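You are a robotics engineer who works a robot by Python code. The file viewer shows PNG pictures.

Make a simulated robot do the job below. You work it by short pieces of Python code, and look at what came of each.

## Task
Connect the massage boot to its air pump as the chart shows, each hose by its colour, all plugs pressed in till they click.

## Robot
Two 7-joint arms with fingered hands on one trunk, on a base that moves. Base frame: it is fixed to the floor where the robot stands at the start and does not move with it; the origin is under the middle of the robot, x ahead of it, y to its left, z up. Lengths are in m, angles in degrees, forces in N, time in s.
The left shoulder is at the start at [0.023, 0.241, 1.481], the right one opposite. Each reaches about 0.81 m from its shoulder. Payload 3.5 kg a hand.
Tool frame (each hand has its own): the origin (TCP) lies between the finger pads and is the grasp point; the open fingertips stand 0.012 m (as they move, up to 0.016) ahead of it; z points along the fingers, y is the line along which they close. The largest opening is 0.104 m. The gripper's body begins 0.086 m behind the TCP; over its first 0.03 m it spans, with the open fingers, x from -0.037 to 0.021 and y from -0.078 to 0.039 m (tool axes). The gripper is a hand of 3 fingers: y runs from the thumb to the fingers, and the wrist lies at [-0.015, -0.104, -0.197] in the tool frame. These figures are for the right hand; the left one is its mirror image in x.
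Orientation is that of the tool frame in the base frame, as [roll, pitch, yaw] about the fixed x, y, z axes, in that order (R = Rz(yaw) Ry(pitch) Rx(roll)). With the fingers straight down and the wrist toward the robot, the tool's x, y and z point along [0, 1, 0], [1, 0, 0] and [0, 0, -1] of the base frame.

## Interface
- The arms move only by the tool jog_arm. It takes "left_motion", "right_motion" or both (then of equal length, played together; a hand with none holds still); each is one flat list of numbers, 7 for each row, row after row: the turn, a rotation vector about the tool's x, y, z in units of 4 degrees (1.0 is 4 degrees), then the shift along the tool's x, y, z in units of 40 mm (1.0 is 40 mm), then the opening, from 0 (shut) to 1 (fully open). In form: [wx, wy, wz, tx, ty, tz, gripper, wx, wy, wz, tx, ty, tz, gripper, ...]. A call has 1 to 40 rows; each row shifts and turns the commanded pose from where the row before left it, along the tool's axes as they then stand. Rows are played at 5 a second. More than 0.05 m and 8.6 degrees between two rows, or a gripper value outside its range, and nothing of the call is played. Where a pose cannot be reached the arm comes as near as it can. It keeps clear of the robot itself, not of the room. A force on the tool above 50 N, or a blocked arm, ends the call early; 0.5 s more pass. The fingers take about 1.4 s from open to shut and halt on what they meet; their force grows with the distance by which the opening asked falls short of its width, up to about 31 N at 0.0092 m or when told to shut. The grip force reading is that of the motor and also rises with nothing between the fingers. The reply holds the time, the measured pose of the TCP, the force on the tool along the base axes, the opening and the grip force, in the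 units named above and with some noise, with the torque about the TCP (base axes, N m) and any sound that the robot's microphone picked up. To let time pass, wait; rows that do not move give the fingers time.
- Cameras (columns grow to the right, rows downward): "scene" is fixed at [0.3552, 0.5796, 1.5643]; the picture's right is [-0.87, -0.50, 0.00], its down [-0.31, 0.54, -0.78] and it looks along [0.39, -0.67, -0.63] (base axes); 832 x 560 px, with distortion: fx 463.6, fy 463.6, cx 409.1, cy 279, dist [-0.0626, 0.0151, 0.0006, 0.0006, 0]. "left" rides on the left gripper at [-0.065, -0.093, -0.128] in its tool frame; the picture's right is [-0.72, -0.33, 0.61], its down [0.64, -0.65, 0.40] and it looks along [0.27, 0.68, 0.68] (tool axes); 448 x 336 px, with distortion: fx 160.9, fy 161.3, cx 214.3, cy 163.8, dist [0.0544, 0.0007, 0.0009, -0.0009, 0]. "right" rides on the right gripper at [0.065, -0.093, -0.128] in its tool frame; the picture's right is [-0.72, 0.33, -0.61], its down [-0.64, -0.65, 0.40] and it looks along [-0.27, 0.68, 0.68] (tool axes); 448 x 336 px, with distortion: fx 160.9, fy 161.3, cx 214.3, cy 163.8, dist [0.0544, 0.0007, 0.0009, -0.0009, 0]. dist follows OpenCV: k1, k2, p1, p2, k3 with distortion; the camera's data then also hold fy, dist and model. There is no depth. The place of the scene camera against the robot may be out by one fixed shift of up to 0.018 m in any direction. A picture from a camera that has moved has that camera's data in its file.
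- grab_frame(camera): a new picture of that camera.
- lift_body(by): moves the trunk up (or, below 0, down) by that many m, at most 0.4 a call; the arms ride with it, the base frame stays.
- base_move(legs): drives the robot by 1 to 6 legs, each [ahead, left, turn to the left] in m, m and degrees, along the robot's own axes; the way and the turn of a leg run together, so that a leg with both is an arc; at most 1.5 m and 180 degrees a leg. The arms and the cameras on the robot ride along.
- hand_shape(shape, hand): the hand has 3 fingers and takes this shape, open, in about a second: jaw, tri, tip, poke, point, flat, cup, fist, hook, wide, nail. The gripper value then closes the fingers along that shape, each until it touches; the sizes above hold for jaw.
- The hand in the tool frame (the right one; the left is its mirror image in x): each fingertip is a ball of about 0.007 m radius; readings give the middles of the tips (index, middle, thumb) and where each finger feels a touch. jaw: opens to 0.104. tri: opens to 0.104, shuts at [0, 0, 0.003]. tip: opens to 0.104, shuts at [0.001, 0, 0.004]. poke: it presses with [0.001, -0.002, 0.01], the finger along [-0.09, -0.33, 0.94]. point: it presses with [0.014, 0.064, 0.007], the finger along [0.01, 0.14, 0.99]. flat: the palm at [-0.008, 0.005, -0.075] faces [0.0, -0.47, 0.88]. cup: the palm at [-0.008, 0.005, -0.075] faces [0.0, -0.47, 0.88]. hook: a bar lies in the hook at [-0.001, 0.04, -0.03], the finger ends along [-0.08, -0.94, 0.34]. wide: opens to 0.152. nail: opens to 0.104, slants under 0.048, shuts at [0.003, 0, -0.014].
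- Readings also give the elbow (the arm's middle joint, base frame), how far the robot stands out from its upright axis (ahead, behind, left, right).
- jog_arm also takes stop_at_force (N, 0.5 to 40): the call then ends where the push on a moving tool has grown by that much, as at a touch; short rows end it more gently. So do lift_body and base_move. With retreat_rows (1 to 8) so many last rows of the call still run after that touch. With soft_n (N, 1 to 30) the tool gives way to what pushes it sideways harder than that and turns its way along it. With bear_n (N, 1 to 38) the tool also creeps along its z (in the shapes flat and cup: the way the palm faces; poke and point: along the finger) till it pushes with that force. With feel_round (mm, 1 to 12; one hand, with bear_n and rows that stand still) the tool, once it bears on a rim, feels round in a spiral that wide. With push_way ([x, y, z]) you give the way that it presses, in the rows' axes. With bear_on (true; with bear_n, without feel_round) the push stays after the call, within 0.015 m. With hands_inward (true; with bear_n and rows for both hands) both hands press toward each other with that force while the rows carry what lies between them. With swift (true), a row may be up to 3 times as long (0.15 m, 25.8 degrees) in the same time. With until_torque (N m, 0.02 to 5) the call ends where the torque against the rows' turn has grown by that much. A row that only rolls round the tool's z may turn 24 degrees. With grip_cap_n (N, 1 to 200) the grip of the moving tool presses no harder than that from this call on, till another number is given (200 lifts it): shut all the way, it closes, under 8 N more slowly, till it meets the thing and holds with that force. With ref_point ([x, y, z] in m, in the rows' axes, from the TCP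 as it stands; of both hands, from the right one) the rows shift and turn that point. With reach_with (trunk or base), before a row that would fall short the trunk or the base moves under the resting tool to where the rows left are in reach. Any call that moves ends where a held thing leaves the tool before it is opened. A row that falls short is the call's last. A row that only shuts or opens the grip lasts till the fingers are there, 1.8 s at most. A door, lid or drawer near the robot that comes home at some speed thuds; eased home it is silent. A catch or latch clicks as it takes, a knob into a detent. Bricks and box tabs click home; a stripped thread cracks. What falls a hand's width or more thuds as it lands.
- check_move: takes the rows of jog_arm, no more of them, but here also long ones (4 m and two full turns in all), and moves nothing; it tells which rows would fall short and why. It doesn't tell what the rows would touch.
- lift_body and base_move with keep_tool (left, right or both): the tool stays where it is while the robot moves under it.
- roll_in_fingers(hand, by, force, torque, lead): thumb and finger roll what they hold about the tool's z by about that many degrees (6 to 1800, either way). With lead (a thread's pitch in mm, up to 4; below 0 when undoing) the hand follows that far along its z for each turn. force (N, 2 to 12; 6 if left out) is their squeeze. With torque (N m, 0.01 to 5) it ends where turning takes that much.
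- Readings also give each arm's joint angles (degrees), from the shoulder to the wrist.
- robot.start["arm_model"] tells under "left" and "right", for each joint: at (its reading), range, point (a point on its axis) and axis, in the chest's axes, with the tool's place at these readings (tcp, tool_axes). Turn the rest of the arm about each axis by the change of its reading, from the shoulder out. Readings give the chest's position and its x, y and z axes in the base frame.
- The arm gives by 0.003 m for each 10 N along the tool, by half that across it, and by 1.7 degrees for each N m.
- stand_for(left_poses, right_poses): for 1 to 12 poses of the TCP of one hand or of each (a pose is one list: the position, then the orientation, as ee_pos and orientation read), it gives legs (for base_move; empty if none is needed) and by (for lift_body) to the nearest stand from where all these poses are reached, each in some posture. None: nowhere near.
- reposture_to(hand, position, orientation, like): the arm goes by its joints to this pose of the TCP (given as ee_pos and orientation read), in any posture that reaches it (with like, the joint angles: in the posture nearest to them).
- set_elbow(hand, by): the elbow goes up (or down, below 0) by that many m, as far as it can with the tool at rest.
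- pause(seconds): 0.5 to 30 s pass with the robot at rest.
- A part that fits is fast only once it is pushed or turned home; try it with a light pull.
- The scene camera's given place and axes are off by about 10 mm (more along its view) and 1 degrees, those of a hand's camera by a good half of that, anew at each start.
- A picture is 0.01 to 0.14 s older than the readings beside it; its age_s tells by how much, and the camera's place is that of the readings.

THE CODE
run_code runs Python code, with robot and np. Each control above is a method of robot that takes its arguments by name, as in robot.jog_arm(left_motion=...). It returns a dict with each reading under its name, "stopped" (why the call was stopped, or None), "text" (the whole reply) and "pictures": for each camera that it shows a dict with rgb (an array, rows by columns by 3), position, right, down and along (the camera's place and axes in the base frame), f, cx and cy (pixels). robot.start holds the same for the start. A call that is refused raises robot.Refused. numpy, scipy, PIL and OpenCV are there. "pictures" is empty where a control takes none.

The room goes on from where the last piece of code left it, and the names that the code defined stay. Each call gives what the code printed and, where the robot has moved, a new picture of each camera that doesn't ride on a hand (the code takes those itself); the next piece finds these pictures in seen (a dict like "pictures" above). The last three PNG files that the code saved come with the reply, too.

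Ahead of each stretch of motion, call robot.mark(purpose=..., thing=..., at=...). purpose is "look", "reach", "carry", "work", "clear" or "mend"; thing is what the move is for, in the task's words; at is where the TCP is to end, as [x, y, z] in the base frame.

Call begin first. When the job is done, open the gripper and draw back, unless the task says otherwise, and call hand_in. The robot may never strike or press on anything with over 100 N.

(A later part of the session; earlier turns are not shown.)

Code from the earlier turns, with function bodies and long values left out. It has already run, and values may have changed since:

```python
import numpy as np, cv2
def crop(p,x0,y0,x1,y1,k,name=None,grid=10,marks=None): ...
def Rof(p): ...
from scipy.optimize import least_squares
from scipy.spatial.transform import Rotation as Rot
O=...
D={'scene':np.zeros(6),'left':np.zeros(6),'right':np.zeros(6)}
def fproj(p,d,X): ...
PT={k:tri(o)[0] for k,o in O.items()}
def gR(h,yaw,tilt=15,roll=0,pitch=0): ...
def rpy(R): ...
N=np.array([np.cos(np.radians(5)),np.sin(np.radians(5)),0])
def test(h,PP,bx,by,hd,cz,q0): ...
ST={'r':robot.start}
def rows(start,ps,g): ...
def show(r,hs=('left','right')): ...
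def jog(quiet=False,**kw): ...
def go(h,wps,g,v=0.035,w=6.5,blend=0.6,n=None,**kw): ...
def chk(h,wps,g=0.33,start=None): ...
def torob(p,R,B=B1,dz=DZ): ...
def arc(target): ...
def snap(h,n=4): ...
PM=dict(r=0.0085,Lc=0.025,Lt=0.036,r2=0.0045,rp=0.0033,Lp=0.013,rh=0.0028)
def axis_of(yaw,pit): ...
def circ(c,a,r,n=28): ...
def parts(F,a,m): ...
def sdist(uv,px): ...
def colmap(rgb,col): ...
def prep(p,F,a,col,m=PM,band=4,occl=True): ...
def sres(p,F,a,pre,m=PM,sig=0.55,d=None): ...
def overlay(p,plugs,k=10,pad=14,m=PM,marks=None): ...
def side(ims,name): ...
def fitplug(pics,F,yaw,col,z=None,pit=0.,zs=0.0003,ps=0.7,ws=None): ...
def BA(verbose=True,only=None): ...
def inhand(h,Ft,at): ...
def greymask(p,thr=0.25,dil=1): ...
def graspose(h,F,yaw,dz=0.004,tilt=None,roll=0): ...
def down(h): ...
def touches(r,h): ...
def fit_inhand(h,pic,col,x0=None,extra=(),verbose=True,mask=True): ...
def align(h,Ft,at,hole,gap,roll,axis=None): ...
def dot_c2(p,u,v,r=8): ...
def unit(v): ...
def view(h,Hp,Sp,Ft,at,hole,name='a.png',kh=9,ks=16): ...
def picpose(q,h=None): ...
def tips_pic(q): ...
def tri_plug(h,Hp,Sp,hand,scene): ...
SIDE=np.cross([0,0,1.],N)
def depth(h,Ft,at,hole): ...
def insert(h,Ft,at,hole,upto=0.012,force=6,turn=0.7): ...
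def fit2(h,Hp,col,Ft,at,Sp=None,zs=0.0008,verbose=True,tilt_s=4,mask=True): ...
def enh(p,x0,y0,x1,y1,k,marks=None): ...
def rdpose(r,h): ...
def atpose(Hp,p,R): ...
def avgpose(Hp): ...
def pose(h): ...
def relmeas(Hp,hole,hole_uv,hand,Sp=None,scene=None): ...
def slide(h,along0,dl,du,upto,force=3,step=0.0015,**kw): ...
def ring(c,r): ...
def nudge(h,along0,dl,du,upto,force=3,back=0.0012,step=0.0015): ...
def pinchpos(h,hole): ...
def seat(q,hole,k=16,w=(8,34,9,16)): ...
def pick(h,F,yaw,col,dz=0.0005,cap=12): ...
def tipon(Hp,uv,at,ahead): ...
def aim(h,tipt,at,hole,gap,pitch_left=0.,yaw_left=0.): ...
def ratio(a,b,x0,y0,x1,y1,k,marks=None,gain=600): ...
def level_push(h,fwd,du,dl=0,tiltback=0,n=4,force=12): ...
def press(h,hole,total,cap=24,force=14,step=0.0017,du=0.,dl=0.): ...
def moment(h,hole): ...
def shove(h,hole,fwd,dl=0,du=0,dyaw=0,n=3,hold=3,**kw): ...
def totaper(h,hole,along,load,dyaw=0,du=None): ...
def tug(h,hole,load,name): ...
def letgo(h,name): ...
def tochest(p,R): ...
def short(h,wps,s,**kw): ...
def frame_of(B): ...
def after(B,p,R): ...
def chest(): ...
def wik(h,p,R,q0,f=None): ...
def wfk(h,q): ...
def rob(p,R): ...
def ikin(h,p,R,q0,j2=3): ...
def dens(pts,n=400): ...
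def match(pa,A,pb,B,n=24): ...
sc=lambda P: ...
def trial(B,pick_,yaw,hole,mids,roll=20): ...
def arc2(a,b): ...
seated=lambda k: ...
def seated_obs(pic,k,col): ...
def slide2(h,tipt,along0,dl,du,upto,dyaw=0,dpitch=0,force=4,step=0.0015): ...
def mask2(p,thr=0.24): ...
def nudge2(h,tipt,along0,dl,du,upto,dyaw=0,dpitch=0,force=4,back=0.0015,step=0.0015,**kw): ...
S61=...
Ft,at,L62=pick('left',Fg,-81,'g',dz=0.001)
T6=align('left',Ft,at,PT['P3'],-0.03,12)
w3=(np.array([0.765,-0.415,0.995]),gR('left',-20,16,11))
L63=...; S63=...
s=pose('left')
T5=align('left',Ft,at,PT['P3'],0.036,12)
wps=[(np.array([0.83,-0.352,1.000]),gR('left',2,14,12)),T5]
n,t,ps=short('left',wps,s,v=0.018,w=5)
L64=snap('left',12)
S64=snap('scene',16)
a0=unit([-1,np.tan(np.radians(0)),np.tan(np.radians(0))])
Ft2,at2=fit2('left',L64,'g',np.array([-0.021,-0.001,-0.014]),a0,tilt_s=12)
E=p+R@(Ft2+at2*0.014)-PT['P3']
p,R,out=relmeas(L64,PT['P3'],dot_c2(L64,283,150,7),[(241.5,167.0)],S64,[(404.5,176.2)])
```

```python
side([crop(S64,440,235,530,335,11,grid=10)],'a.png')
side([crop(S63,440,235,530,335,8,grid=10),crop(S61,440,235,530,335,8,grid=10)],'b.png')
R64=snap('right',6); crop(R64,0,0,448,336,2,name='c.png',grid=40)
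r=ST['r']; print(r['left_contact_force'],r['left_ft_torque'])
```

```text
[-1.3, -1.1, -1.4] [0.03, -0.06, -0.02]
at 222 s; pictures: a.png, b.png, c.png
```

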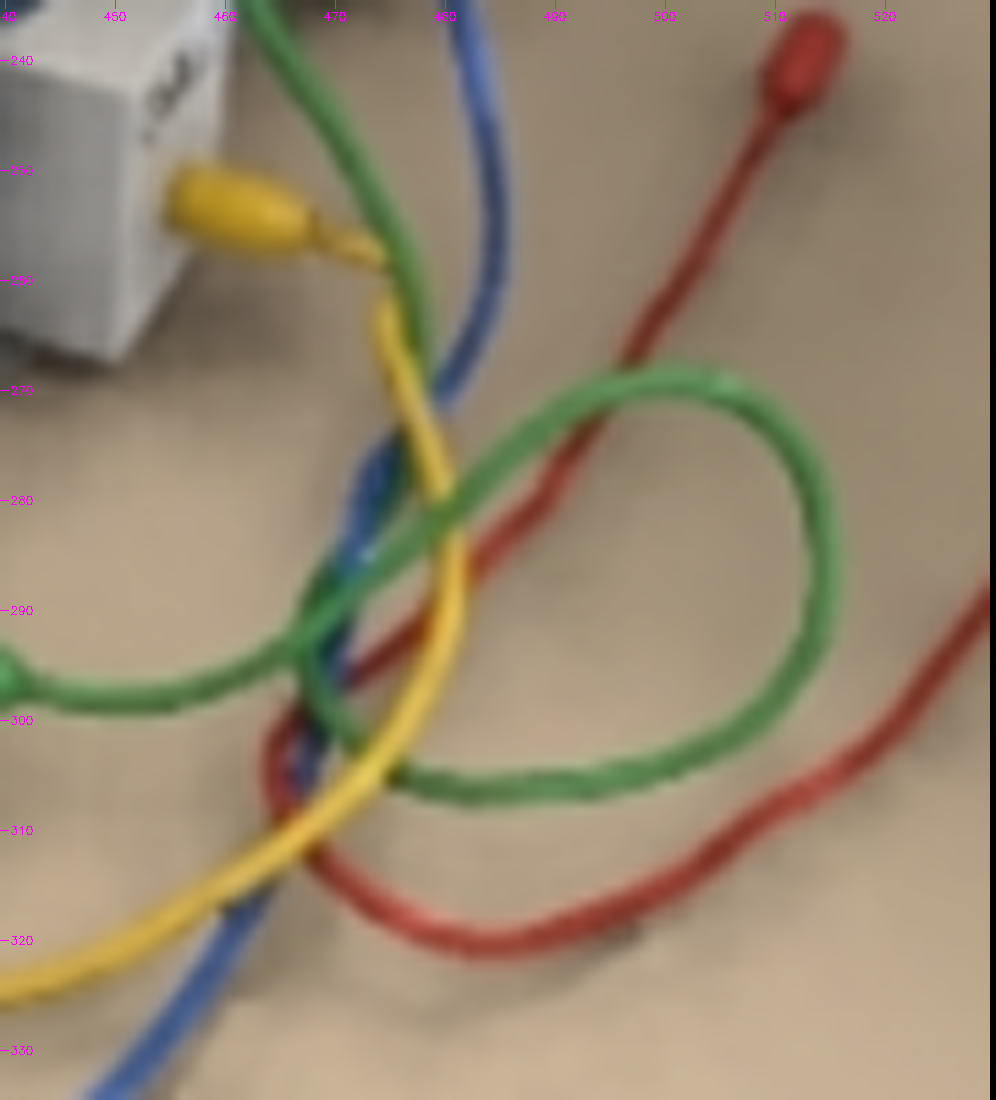

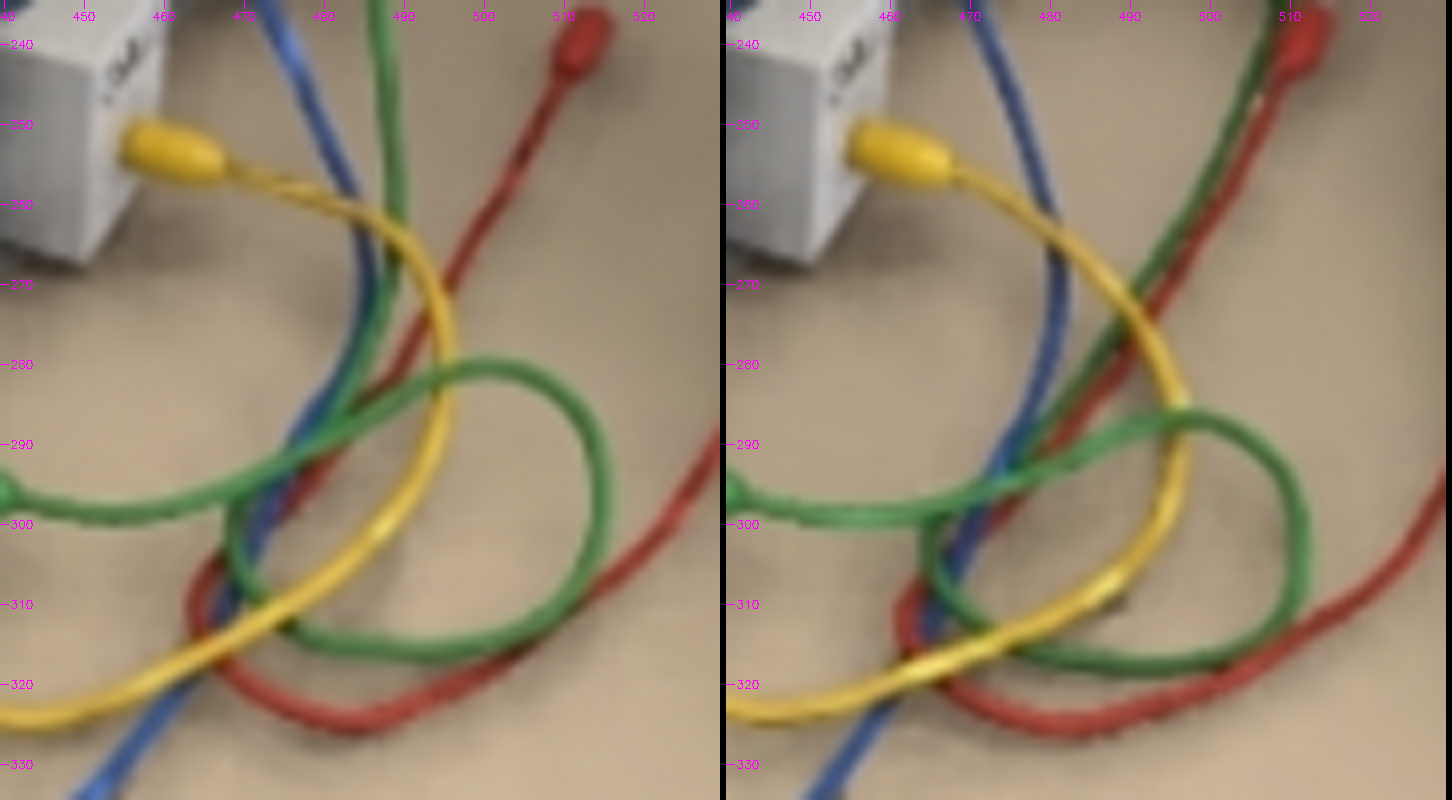

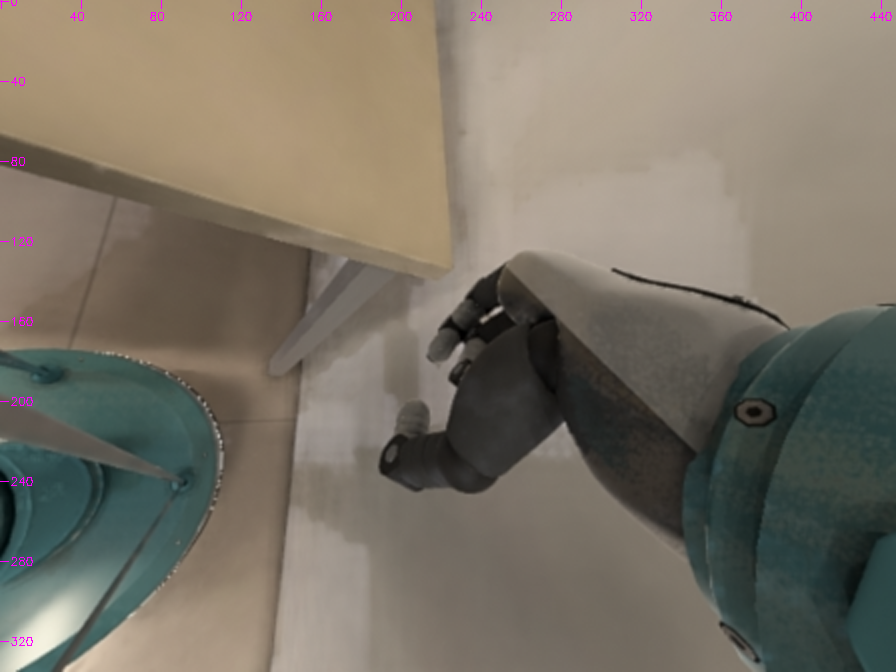

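```python
tipt=np.array([-0.0346,-0.0012,-0.0146]); T=np.array(ST['r']['left_fingertips']); c=(T[0]+T[2])/2
at=unit(tipt-c); print(at)
s=pose('left')
for pl in (3,5,7):
    g=aim('left',tipt,at,PT['P3'],0.012,pitch_left=pl,yaw_left=1)
    g2=(g[0]+0.02*N,g[1])
    print(pl,Rot.from_matrix(g[1]).as_euler('xyz',degrees=True),short('left',[g,g2],s,v=0.007,w=2.5)[:2])
    pp,RR=g2; print('  cam',pp+RR@[-0.065,-0.093,-0.128],'body front along',(pp+RR@[-0.021,-0.03,-0.1]-PT['P3'])@N)
```

```text
[-0.9999  0.0122 -0.0107]
plug now: yaw 11.3 pitch 12.7
3 [-168.7242    2.5352 -174.8095] (0, 'every row is in reach')
  cam [ 0.9777 -0.3986  1.139 ] body front along -0.009501923417264236
plug now: yaw 11.3 pitch 12.7
5 [-168.8438    4.5337 -174.8105] (0, 'every row is in reach')
  cam [ 0.9732 -0.3993  1.1397] body front along -0.01258197109146137
plug now: yaw 11.3 pitch 12.7
7 [-168.9633    6.5322 -174.8125] (0, 'every row is in reach')
  cam [ 0.9687 -0.4     1.1401] body front along -0.015635423788128905
at 222 s; pictures: scene
```

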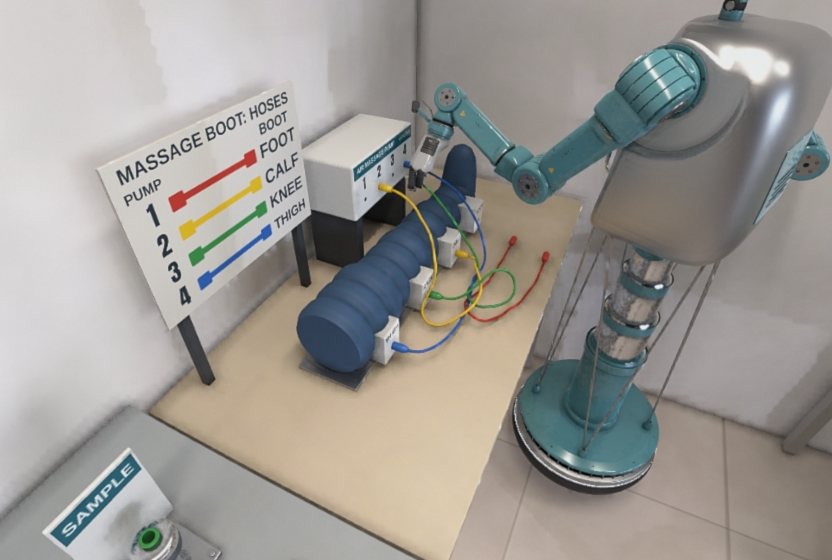

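```python
g=aim('left',tipt,at,PT['P3']+[0,0,-0.001],0.013,pitch_left=5,yaw_left=1)
r=go('left',[g],0.0,v=0.007,w=2.5,grip_cap_n=20)
L65=snap('left',8); S65=snap('scene',12)
Ft=tipt-at*PM['Lp']
view('left',L65,S65,Ft,at,PT['P3'],name='a.png',kh=9,ks=16)
side([crop(L65,60,40,380,330,2,grid=40),crop(S65,370,130,570,370,4,grid=20)],'b.png')
```

```text
plug now: yaw 11.3 pitch 12.7
t 223.3 stopped None
left [0.8933, -0.3398, 0.9912] [-168.8, 4.6, -174.7] F [-1.7, -0.7, -2.1] T [-0.02, 0.0, 0.0] w 0.0104 20.2 q [43.2, -1.1, 6.2, 73.7, -33.9, -114.4, 95.9] tips [[-0.0061, 0.0127, -0.015], [0.0087, -0.0021, -0.0572], [-0.0019, -0.0138, -0.0146]]
  > left_touch: [[-0.0054, 0.0073, -0.0123], -, [-0.0036, -0.0101, -0.0149]]
  > left joints allow a turn about the tool's z of: [230.0, -60.0]
left tip,front,tail,hole [[240.6, 166.6], [228.8, 177.0], [202.5, 200.0], [252.1, 156.8]]
scene tip,front,tail,hole [[396.9, 175.5], [401.8, 177.0], [414.0, 180.7], [392.4, 174.2]]
tip - hole: along -12.7 left -0.2 up -0.7 mm; axis yaw 6.1 pitch 5.0
at 223 s; pictures: scene, a.png, b.png
```

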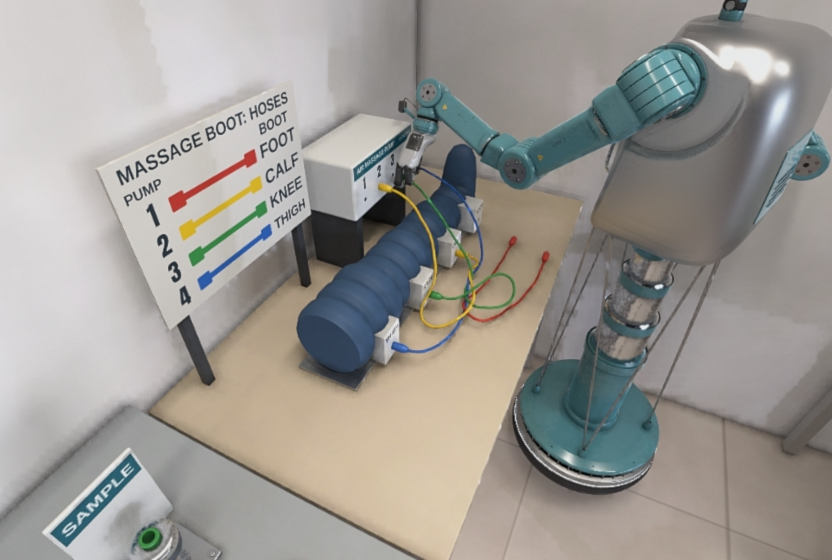

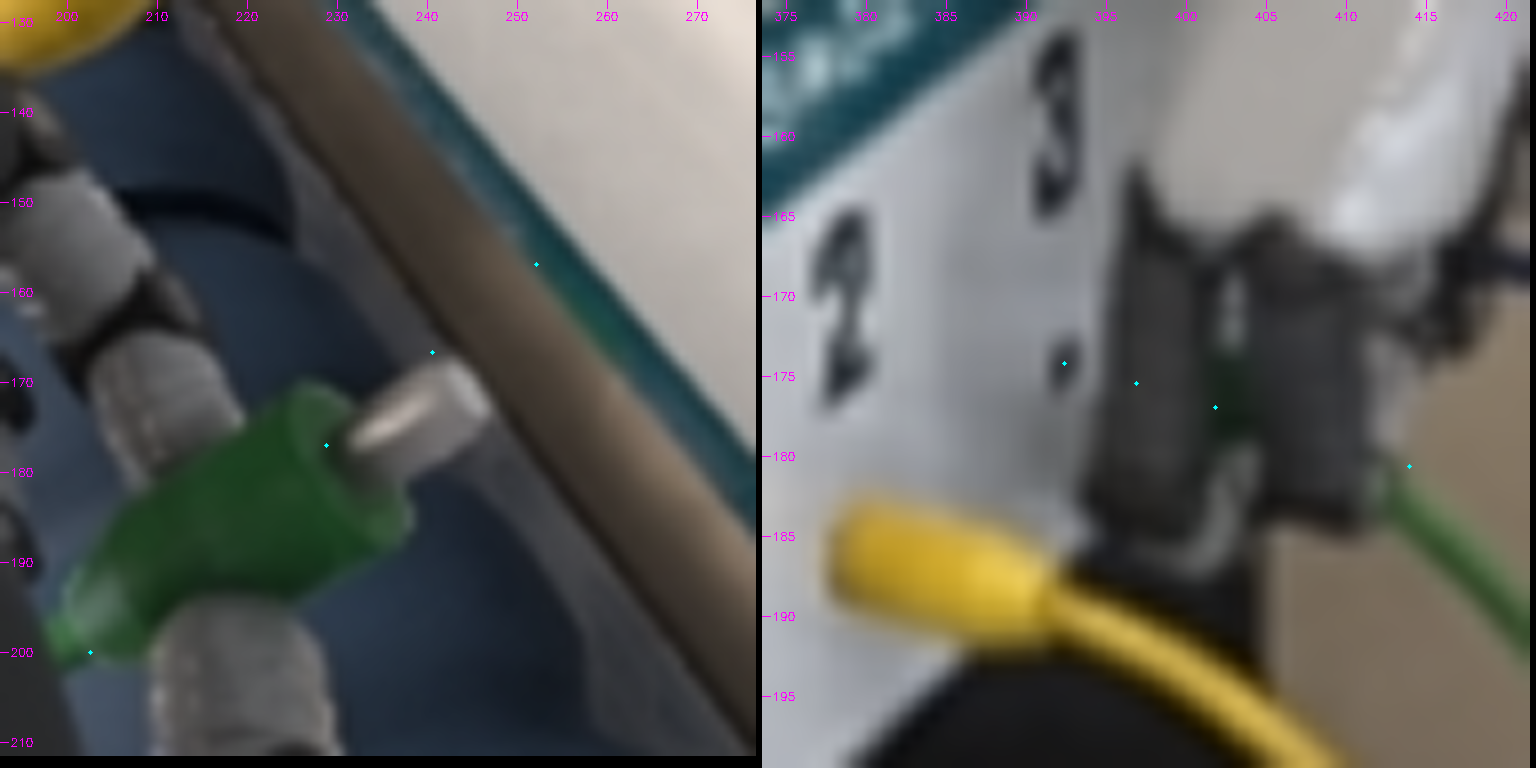

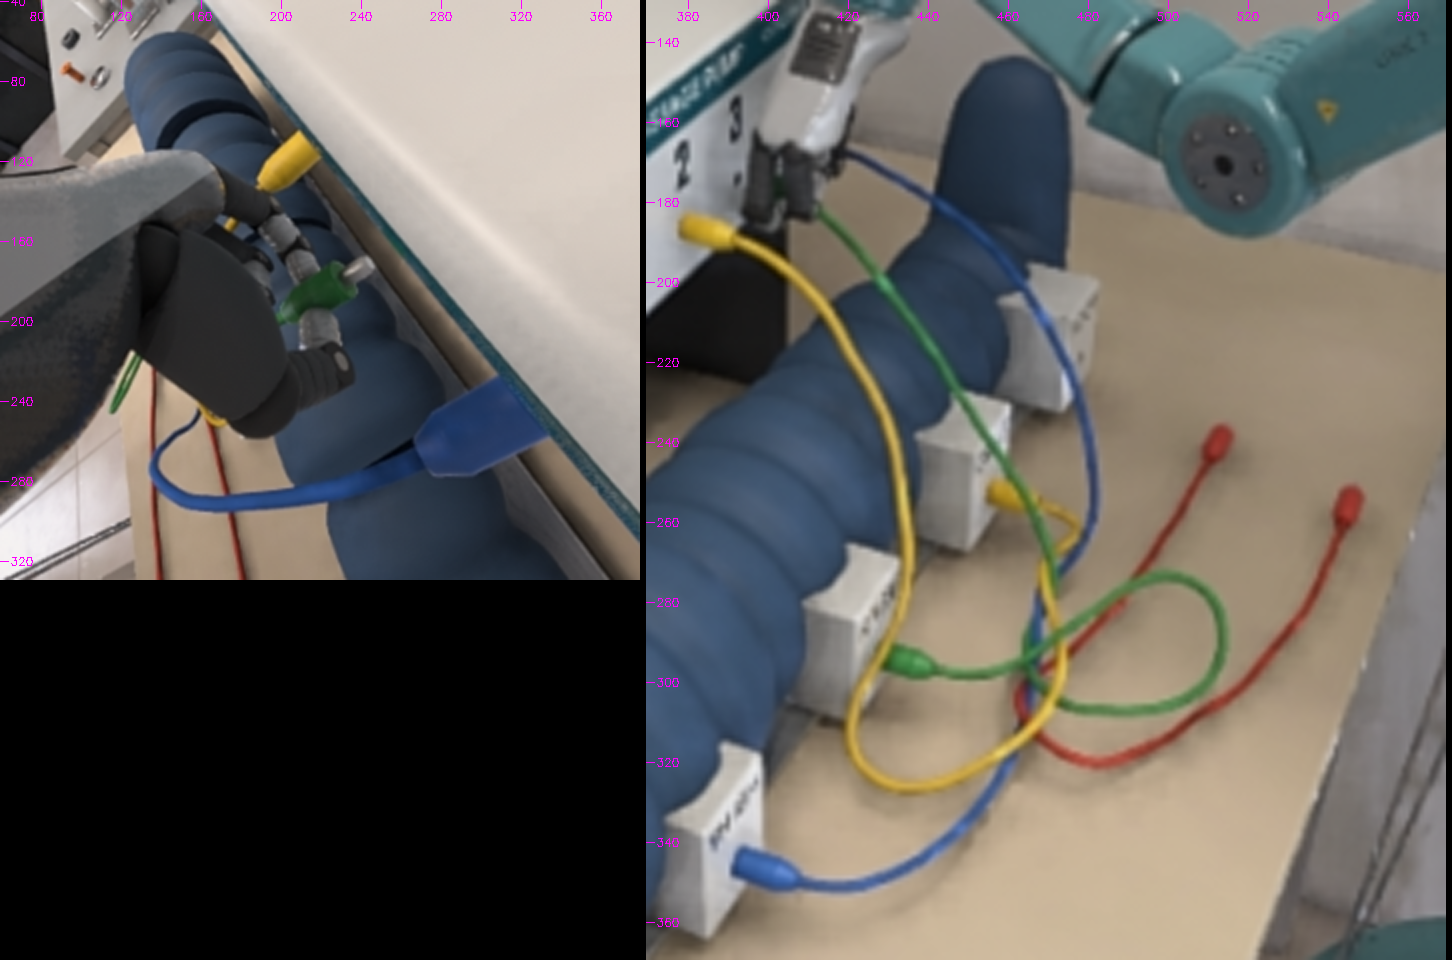

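```python
L65=snap('left',20)
q=dict(L65); q['rgb']=255*(np.clip(L65['rgb'],0,255)/200)**0.7
crop(q,192,160,254,208,22,name='a.png',grid=5)
print(ST['r']['left_fingertips'])
```

```text
[[-0.0061, 0.0127, -0.015], [0.0087, -0.0021, -0.0572], [-0.0019, -0.0138, -0.0146]]
at 223 s; pictures: a.png
```

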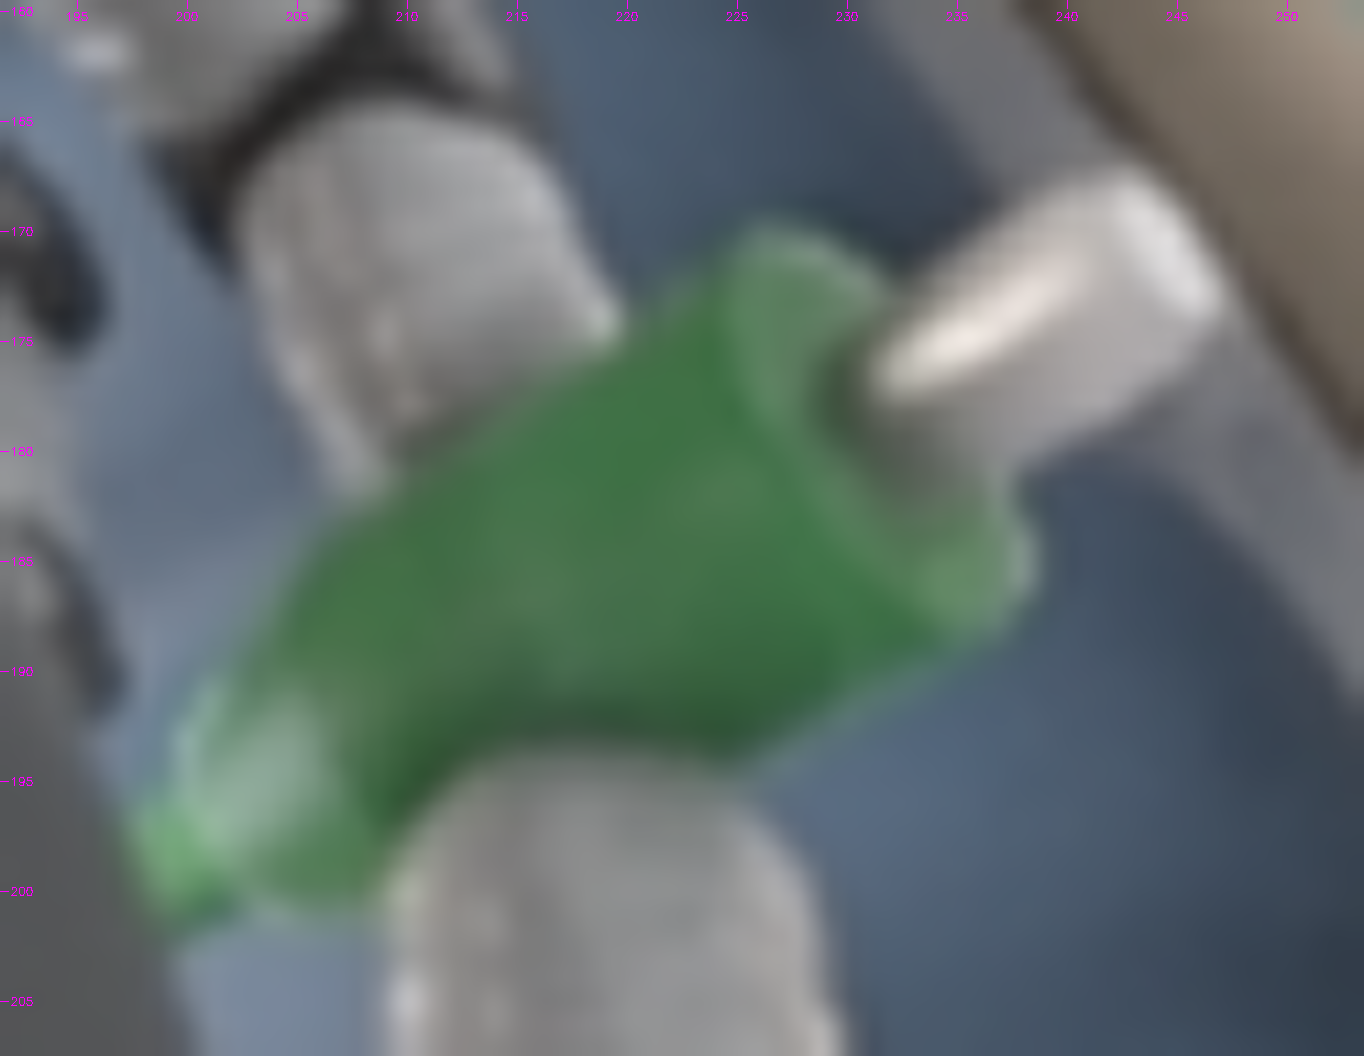

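```python
def fitpts(Hp,x0,y0,k,face,body,pin,tipc,Ft,at,zs=0.0008):
    h=Hp['cam']; p,R=picpose(Hp); T=np.array(Hp['st'][h+'_fingertips']); c0=(T[0]+T[2])/2+np.array([0,0.0005,-0.0007]); sx=1 if h=='right' else -1
    cv=lambda P:np.array([(x0+x/k-0.5,y0+y/k-0.5) for x,y in P]).reshape(-1,2)
    face,body,pin,tipc=cv(face),cv(body),cv(pin),cv(tipc)
    A=lambda x:unit([sx,np.tan(np.radians(x[3])),np.tan(np.radians(x[4]))])
    def f(x):
        a=R@A(x); F=p+R@x[:3]; P=parts(F,a,PM); d=D[h]; e=c0-x[:3]; e=e-A(x)*(e@A(x))
        r=[(sdist(fproj(Hp,d,P[0]),body)-x[5])/0.5,(sdist(fproj(Hp,d,P[2]),pin)-x[5])/0.5,e/zs,[x[5]/0.4]]
        if len(face): r.append((sdist(fproj(Hp,d,circ(F,a,PM['r'])),face)-x[5])/0.5)
        if len(tipc): r.append((fproj(Hp,d,F+a*PM['Lp'])-tipc[0])/0.5)
        return np.concatenate([np.ravel(v) for v in r])
    x=np.r_[Ft,np.degrees(np.arctan2(at[1],sx*at[0])),np.degrees(np.arctan2(at[2],sx*at[0])),0]
    s=least_squares(f,x,x_scale=[.001,.001,.001,2,2,.3]); x=s.x; sd=np.sqrt(np.diag(np.linalg.inv(s.jac.T@s.jac)))
    print('F',x[:3],'yaw %.1f tilt %.1f'%(x[3],x[4]),'ahead %.1f'%((x[:3]-c0)@A(x)*1e3),'bias %.2f'%x[5],'cost %.1f'%s.cost,'sd',sd*[1e3,1e3,1e3,1,1,1]); return x[:3],A(x)
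def tiprel(Hp,Ft,at,hole):
    p,R=avgpose(Hp); E=p+R@(Ft+at*PM['Lp'])-hole; a=R@at
    print('tip along,left,up',np.array([E@N,E@SIDE,E[2]])*1e3,'axis yaw %.1f pitch %.1f'%(np.degrees(np.arctan2(a[1],a[0])),np.degrees(np.arcsin(a[2])))); return E
Ft,at=fitpts(L65,192,160,22,[(725,290),(745,380),(790,470),(860,565),(930,625),(985,637),(1025,600),(1035,555),(1010,480),(890,285),(830,238),(775,220),(738,240)],
 [(690,275),(640,318),(520,395),(400,475),(330,520),(260,620),(190,705),(172,750),(940,668),(850,715),(760,765),(330,915),(250,900)],
 [(950,245),(1020,200),(1080,175),(1040,465),(1110,425),(1175,375)],[(1165,245)],np.array([-0.021,-0.004,-0.019]),unit([-1,-0.1,-0.25]))
E=tiprel(L65,Ft,at,PT['P3'])
pl=(lambda p,R:(p+R@Ft,R@at))(*picpose(L65))
side([overlay(L65,[pl],k=11,pad=8),overlay(S65,[pl],k=14,pad=10)],'a.png')
La=atpose(L65,*avgpose(L65))
side([overlay(La,[(PT['P2'],N)],k=10,pad=8),overlay(La,[(PT['P4'],N)],k=7,pad=8)],'b.png')
```

```text
F [-0.022  -0.0049 -0.0151] yaw -10.8 tilt -2.3 ahead 18.5 bias 0.78 cost 11.0 sd [0.2885 0.5894 0.7935 0.7113 0.8976 0.1079]
tip along,left,up [-11.7538  -6.1501   1.6016] axis yaw -5.0 pitch 8.7
at 223 s; pictures: a.png, b.png
```

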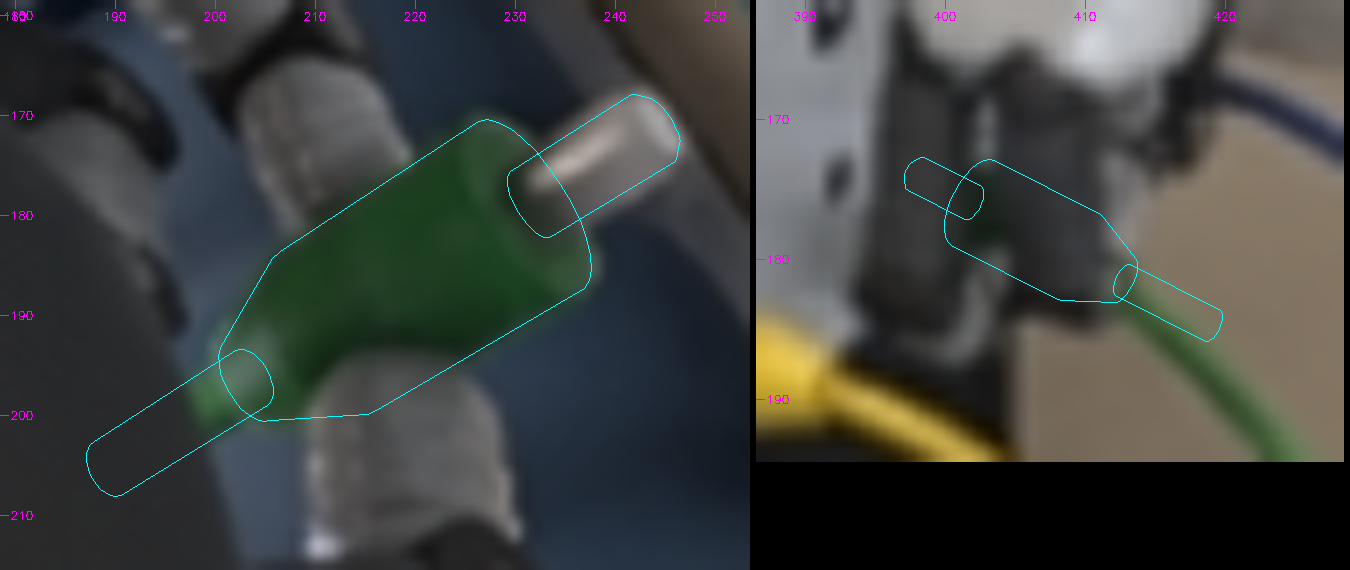

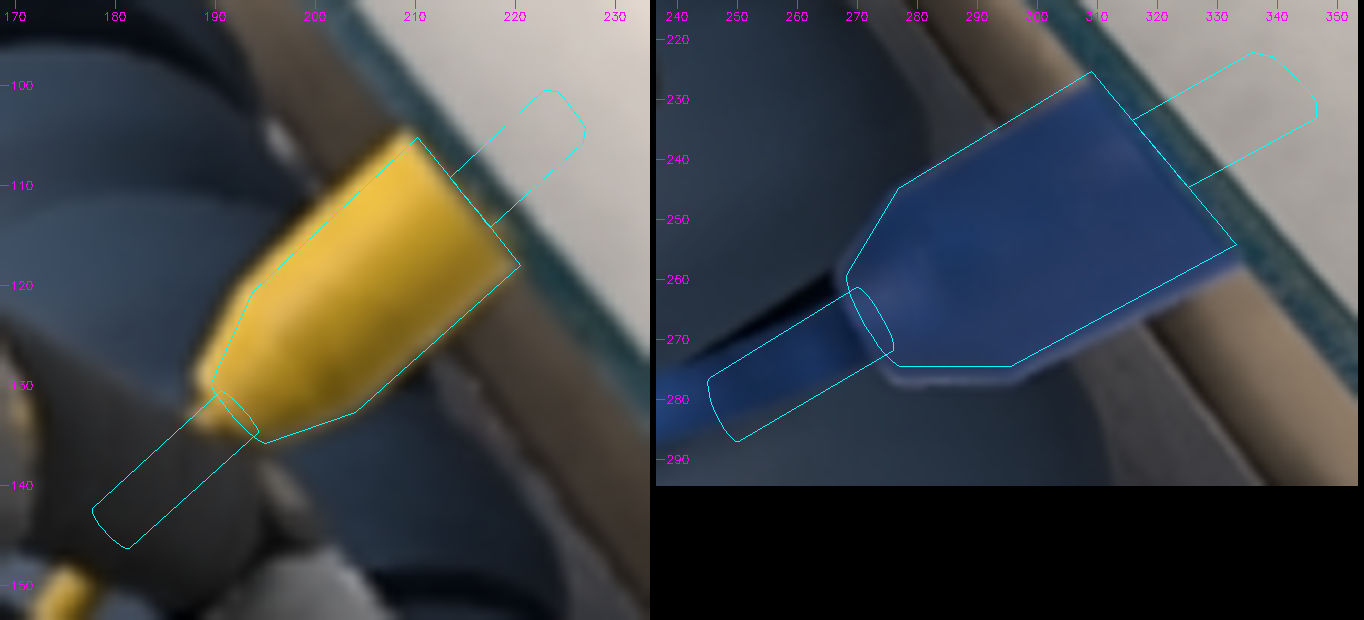

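```python
greymask(La,0.2,1)
def plugobs(pic,k,col,mask=None):
    e=np.zeros(3); Rr=Rof(pic)
    for it in range(3):
        pre=prep(pic,PT[k]+Rr@[e[0],e[1],0],N,col,band=5); f=lambda e:np.r_[sres(pic,PT[k]+Rr@[e[0],e[1],0],N,pre,sig=0.7),e[2]]
        e=least_squares(f,e,x_scale=0.001,loss='soft_l1',f_scale=0.3).x
    return PT[k]+Rr@[e[0],e[1],0]
La.pop('mask',None)
FY=plugobs(La,'P2','y'); 
# blue: edge points read from the picture
bp=np.array([(236.3+(x-657)/6.0,215.6+y/6.0) for x,y in [(1090,88),(1000,135),(900,190),(836,265),(890,383),(1015,385),(1120,330),(1240,268)]])
print(bp)
side([overlay(La,[(FY,N)],k=10,pad=8),crop(La,260,218,345,285,9,grid=5)],'a.png')
```

```text
[[308.4667 230.2667]
 [293.4667 238.1   ]
 [276.8    247.2667]
 [266.1333 259.7667]
 [275.1333 279.4333]
 [295.9667 279.7667]
 [313.4667 270.6   ]
 [333.4667 260.2667]]
at 223 s; pictures: a.png
```

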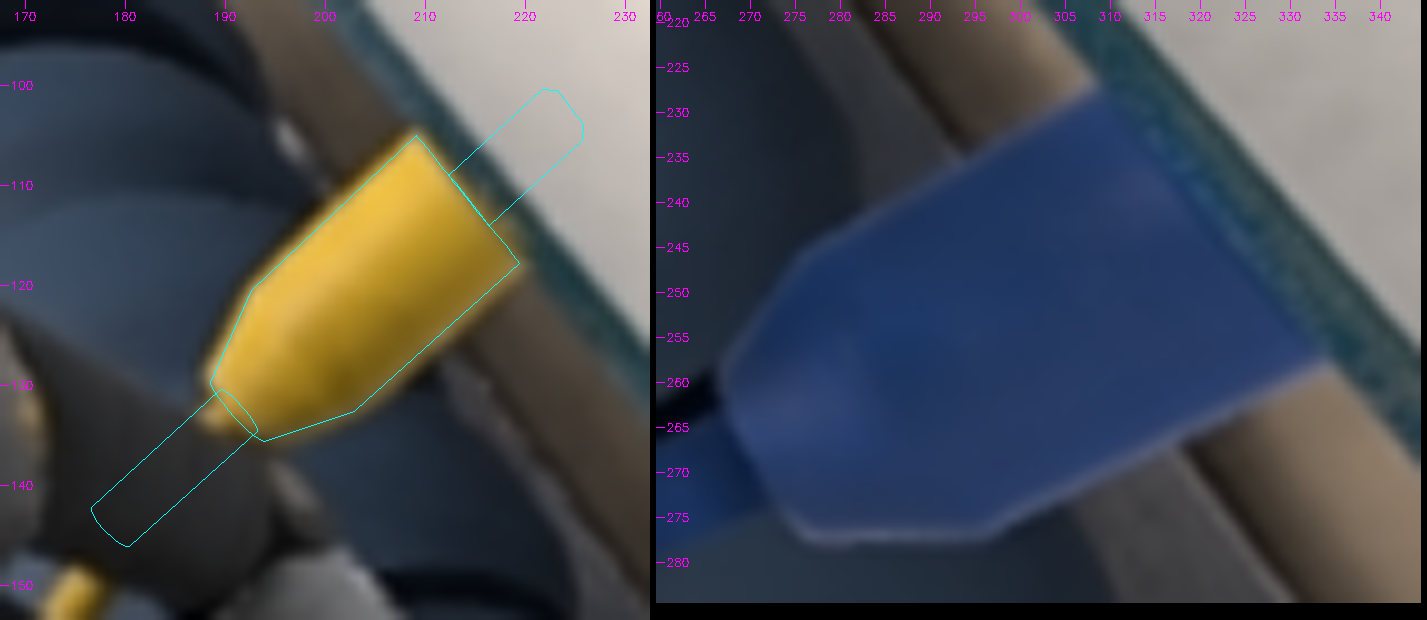

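```python
L64a=atpose(L64,*avgpose(L64)); L63a=atpose(L63,*avgpose(L63))
O['P4'].append((La,tuple(fproj(La,D['left'],PT['P4'])+[0.2,2.55]))); O['P2'].append((La,tuple(fproj(La,D['left'],FY))))
O['P3'].append((L64a,(284.23,150.72)))
for pic,k in ((L63a,'P3'),(L63a,'P1'),(L64a,'P1')):
    uv=fproj(pic,D['left'],PT[k]); c=dot_c2(pic,uv[0],uv[1],6); print(k,uv,c)
    if np.hypot(*(uv-c))<2.5: O[k].append((pic,c))
BA(only=['THIGH','KNEE','FOOT','P1','P2','P3','P4'])
Ft,at=fitpts(L65,192,160,22,[(725,290),(745,380),(790,470),(860,565),(930,625),(985,637),(1025,600),(1035,555),(1010,480),(890,285),(830,238),(775,220),(738,240)],
 [(690,275),(640,318),(520,395),(400,475),(330,520),(260,620),(190,705),(172,750),(940,668),(850,715),(760,765),(330,915),(250,900)],
 [(950,245),(1020,200),(1080,175),(1040,465),(1110,425),(1175,375)],[(1165,245)],Ft,at)
E=tiprel(L65,Ft,at,PT['P3'])
# hand shift that puts both neighbours where they are seen
p,R=avgpose(L65); obs=[(PT['P4'],O['P4'][-1][1]),(PT['P2'],O['P2'][-1][1])]
f=lambda e:np.r_[np.concatenate([(fproj(atpose(L65,p+e,R),D['left'],X_)-uv)/0.5 for X_,uv in obs]),e/0.0008]
e=least_squares(f,np.zeros(3),x_scale=0.001).x; print('shift',e*1e3,'->',np.array([(E+e)@N,(E+e)@SIDE,(E+e)[2]])*1e3)
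```

```text
P3 [264.6668  49.0979] (264.9414225844505, 48.22413023470463)
P1 [192.1037  39.7359] (191.6968896907624, 38.82799193994369)
P1 [219.2301  69.8018] (218.70528662591065, 69.33963598661607)
cost 49.7 152
scene [5.4184 5.7409 6.6093] [-0.5979 -0.4105 -0.5947] [1.9879 2.2599 1.3357]
left [-4.2057  2.1448  9.5448] [-0.2373  0.1427  0.4524] [0.5304 0.5142 0.6058]
right [ 5.6346 -1.8062 -5.9083] [-0.7772  0.0019  0.8772] [0.4082 0.3859 0.5738]
THIGH [0.7116 0.0318 0.8405] [0.4 0.4 0.6] [(-0.1, 0.0), (0.4, 0.4), (0.1, 0.0), (-0.1, 0.1), (0.1, -1.1), (-0.6, 0.5)]
KNEE [ 0.7273 -0.1473  0.8405] [0.3 0.3 0.6] [(-0.1, -0.2), (0.4, 0.4), (0.2, -0.0), (-0.4, 1.0)]
FOOT [ 0.7588 -0.5057  0.8405] [0.5 0.5 0.6] [(0.0, 0.1), (0.3, 0.1), (-0.2, 0.4)]
P1 [ 0.9267 -0.1951  1.0091] [0.3 0.4 0.6] [(0.2, 0.1), (0.4, 0.4), (0.3, -0.1), (-0.4, 0.1), (0.2, 0.1), (-0.8, -0.0), (0.1, 0.5), (0.0, 0.1)]
P2 [ 0.9329 -0.2647  1.0091] [0.3 0.3 0.6] [(-0.0, 0.0), (0.3, -0.2), (0.3, -0.1), (0.4, 0.0)]
P3 [ 0.9391 -0.3344  1.009 ] [0.3 0.3 0.6] [(-0.0, -0.0), (0.4, -0.1), (0.2, 0.2), (-0.6, -0.4), (-0.2, -0.1), (-0.2, 0.4)]
P4 [ 0.9452 -0.4041  1.009 ] [0.4 0.4 0.6] [(-0.0, -0.1), (0.4, -0.0), (0.3, 0.1), (-0.3, -0.8), (0.4, -0.2)]
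F [-0.0227 -0.0051 -0.0151] yaw -11.0 tilt -2.6 ahead 19.3 bias 0.70 cost 11.6 sd [0.2909 0.5967 0.7999 0.7068 0.8888 0.1088]
tip along,left,up [-11.0203  -5.9242   1.4178] axis yaw -5.2 pitch 9.1
shift [ 0.2456 -0.0306 -0.211 ] -> [-10.7782  -5.9761   1.2068]
at 223 s; pictures: none, as the robot has not moved
```

```python
H=PT['P3']; tipt=Ft+at*PM['Lp']
g=aim('left',tipt,at,H,0.0045,pitch_left=7.5,yaw_left=-3)
s=pose('left'); n,t,ps=short('left',[g],s,v=0.005,w=2.2); print(n,t,len(ps))
if n==0:
    r=jog(left_motion=rows(s,ps,0.0))
    L66=snap('left',16); S66=snap('scene',12); E=tiprel(L66,Ft,at,H)
    q=dict(L66); q['rgb']=255*(np.clip(L66['rgb'],0,255)/200)**0.7
    pl=(lambda p,R:(p+R@Ft,R@at))(*picpose(L66))
    side([overlay(q,[pl],k=11,pad=8),overlay(S66,[pl],k=14,pad=12)],'a.png')
    crop(q,192,160,254,208,22,name='b.png',grid=5)
```

```text
plug now: yaw -5.2 pitch 9.1
0 every row is in reach 6
t 224.9 stopped None
left [0.8994, -0.3388, 0.992] [-167.6, 2.6, -167.5] F [-1.4, 0.8, -1.2] T [0.03, -0.02, 0.0] w 0.0104 19.7 q [47.4, -1.4, 9.3, 66.7, -34.5, -115.3, 101.7] tips [[-0.0061, 0.0127, -0.015], [0.0087, -0.0021, -0.0572], [-0.0027, -0.0137, -0.0144]]
  > left_touch: [[-0.0049, 0.0078, -0.0133], -, [-0.0037, -0.0093, -0.0146]]
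  > left joints allow a turn about the tool's z of: [230.0, -40.0]
tip along,left,up [-4.2741  0.1926  0.3629] axis yaw 2.2 pitch 7.4
at 225 s; pictures: scene, a.png, b.png
```

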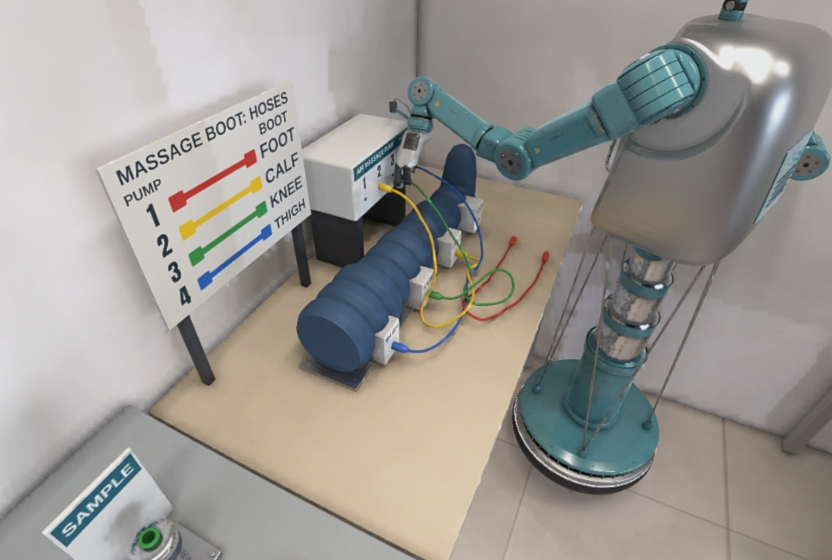

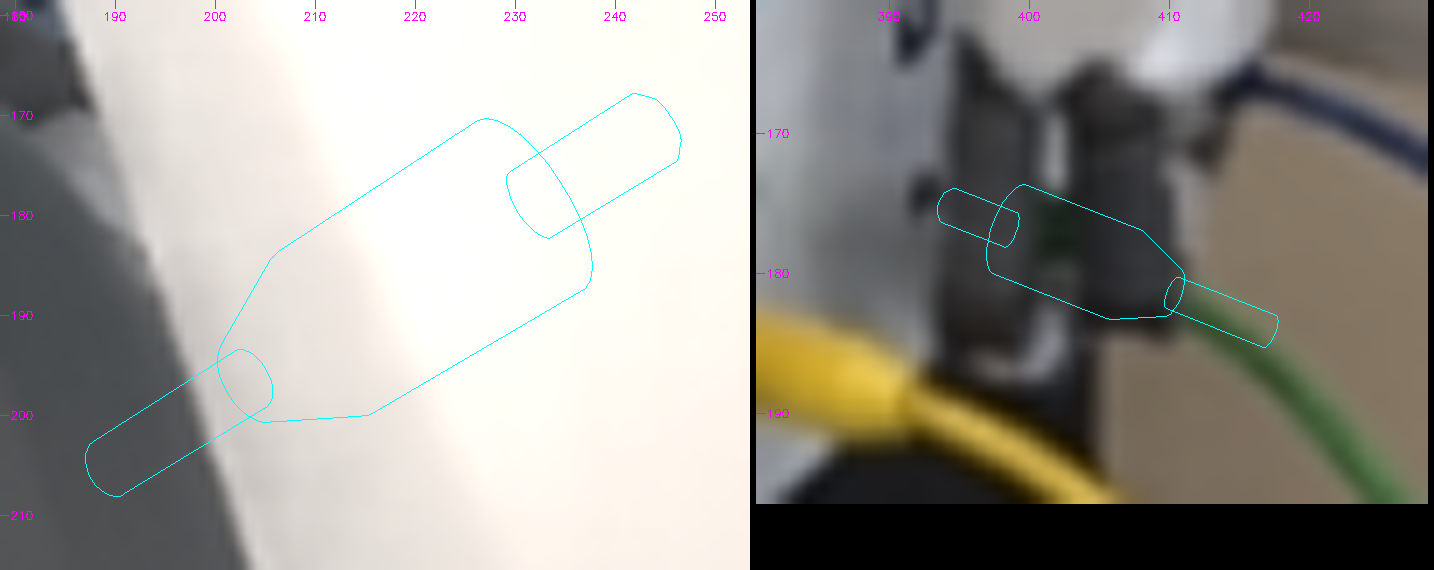

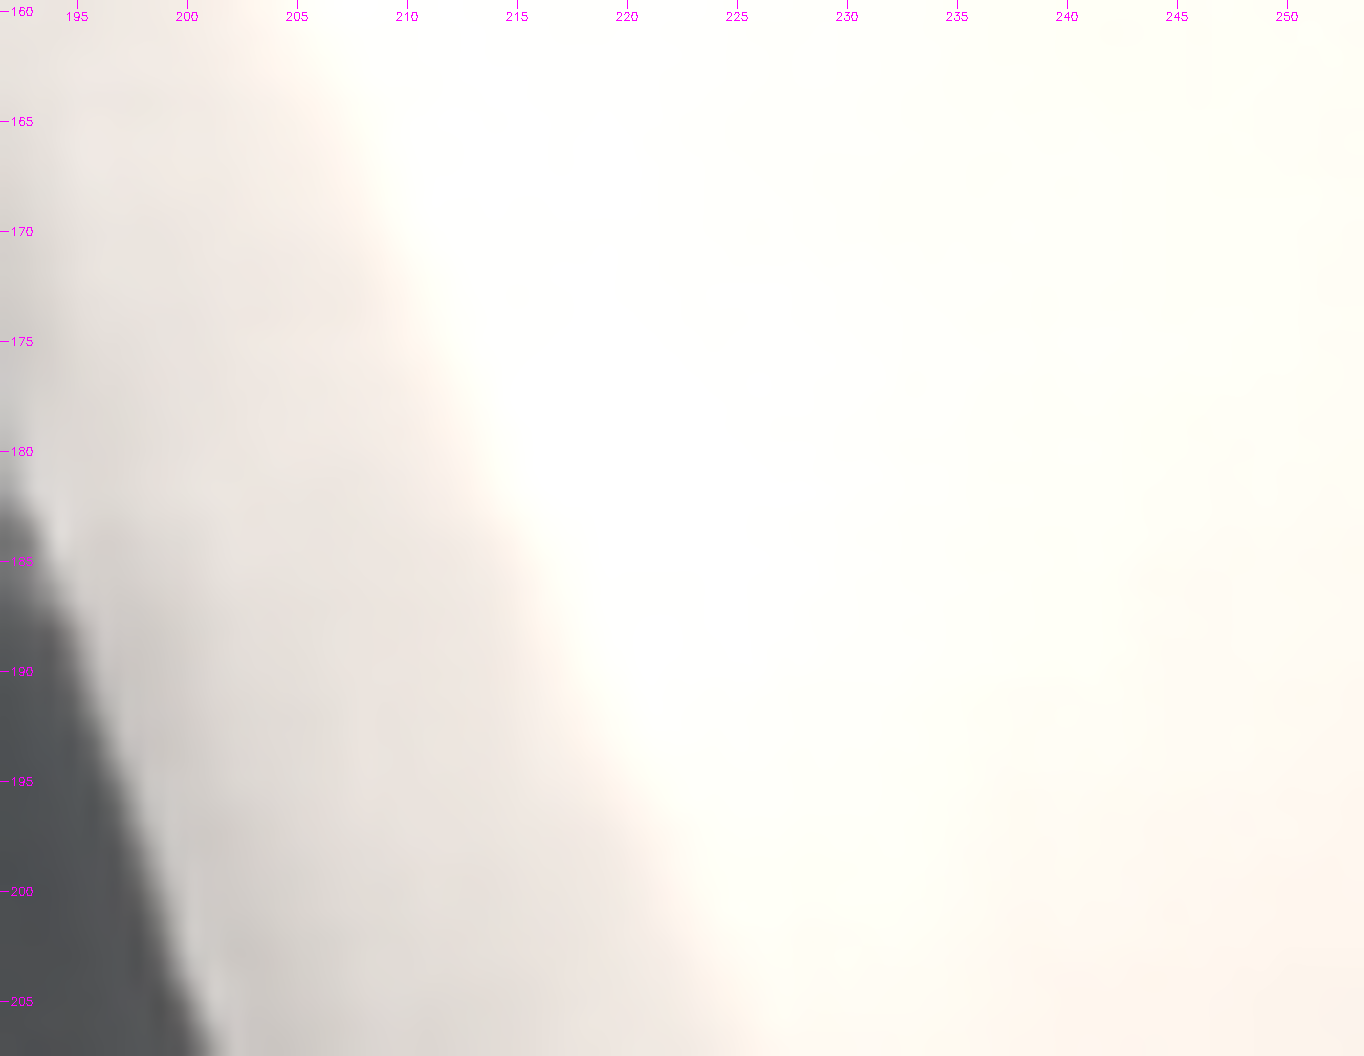

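```python
robot.mark(purpose='work',thing='green plug into pump socket 3',at=[float(v) for v in pose('left')[0]+N*0.018])
r=slide('left',-0.0043,-0.0002,-0.0007,0.007,force=4)
print(pinchpos('left',H)); moment('left',H)
L67=snap('left',2); S67=snap('scene',10); E=tiprel(L67,Ft,at,H)
pl=(lambda p,R:(p+R@Ft,R@at))(*avgpose(L67))
side([overlay(S67,[pl],k=16,pad=14),crop(S67,370,130,570,370,3,grid=20)],'a.png')
```

```text
t 226.8 stopped stopped in row 7 (left hand): the force on the tool changed by as much as was asked; the commanded pose now lies on the row's line, as far along as the tool got
left [0.9013, -0.3386, 0.9903] [-167.8, 2.6, -167.5] F [-1.7, -0.2, -1.1] T [0.02, -0.08, -0.03] w 0.0104 19.7 q [48.1, -1.3, 9.4, 65.1, -34.5, -114.4, 102.0] tips [[-0.0061, 0.0127, -0.015], [0.0087, -0.0021, -0.0572], [-0.0052, -0.0145, -0.0149]]
  > left_touch: [[-0.0057, 0.0075, -0.014], -, [-0.0053, -0.0106, -0.0156]]
  > left joints allow a turn about the tool's z of: [220.0, -40.0]
  > stopped in row 7 (left hand): the force on the tool changed by as much as was asked; the commanded pose now lies on the row's line, as far along as the tool got
tip now about: depth -1.8 mm, moved left -0.8 up -1.1
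[-33.0618   1.8117  -4.3806]
push 1.7 side -0.1 up -1.1 | moment about pin: pitch -0.094 yaw -0.030
tip along,left,up [-1.7942 -0.6657 -0.7354] axis yaw 2.2 pitch 7.4
at 227 s; pictures: scene, a.png
```

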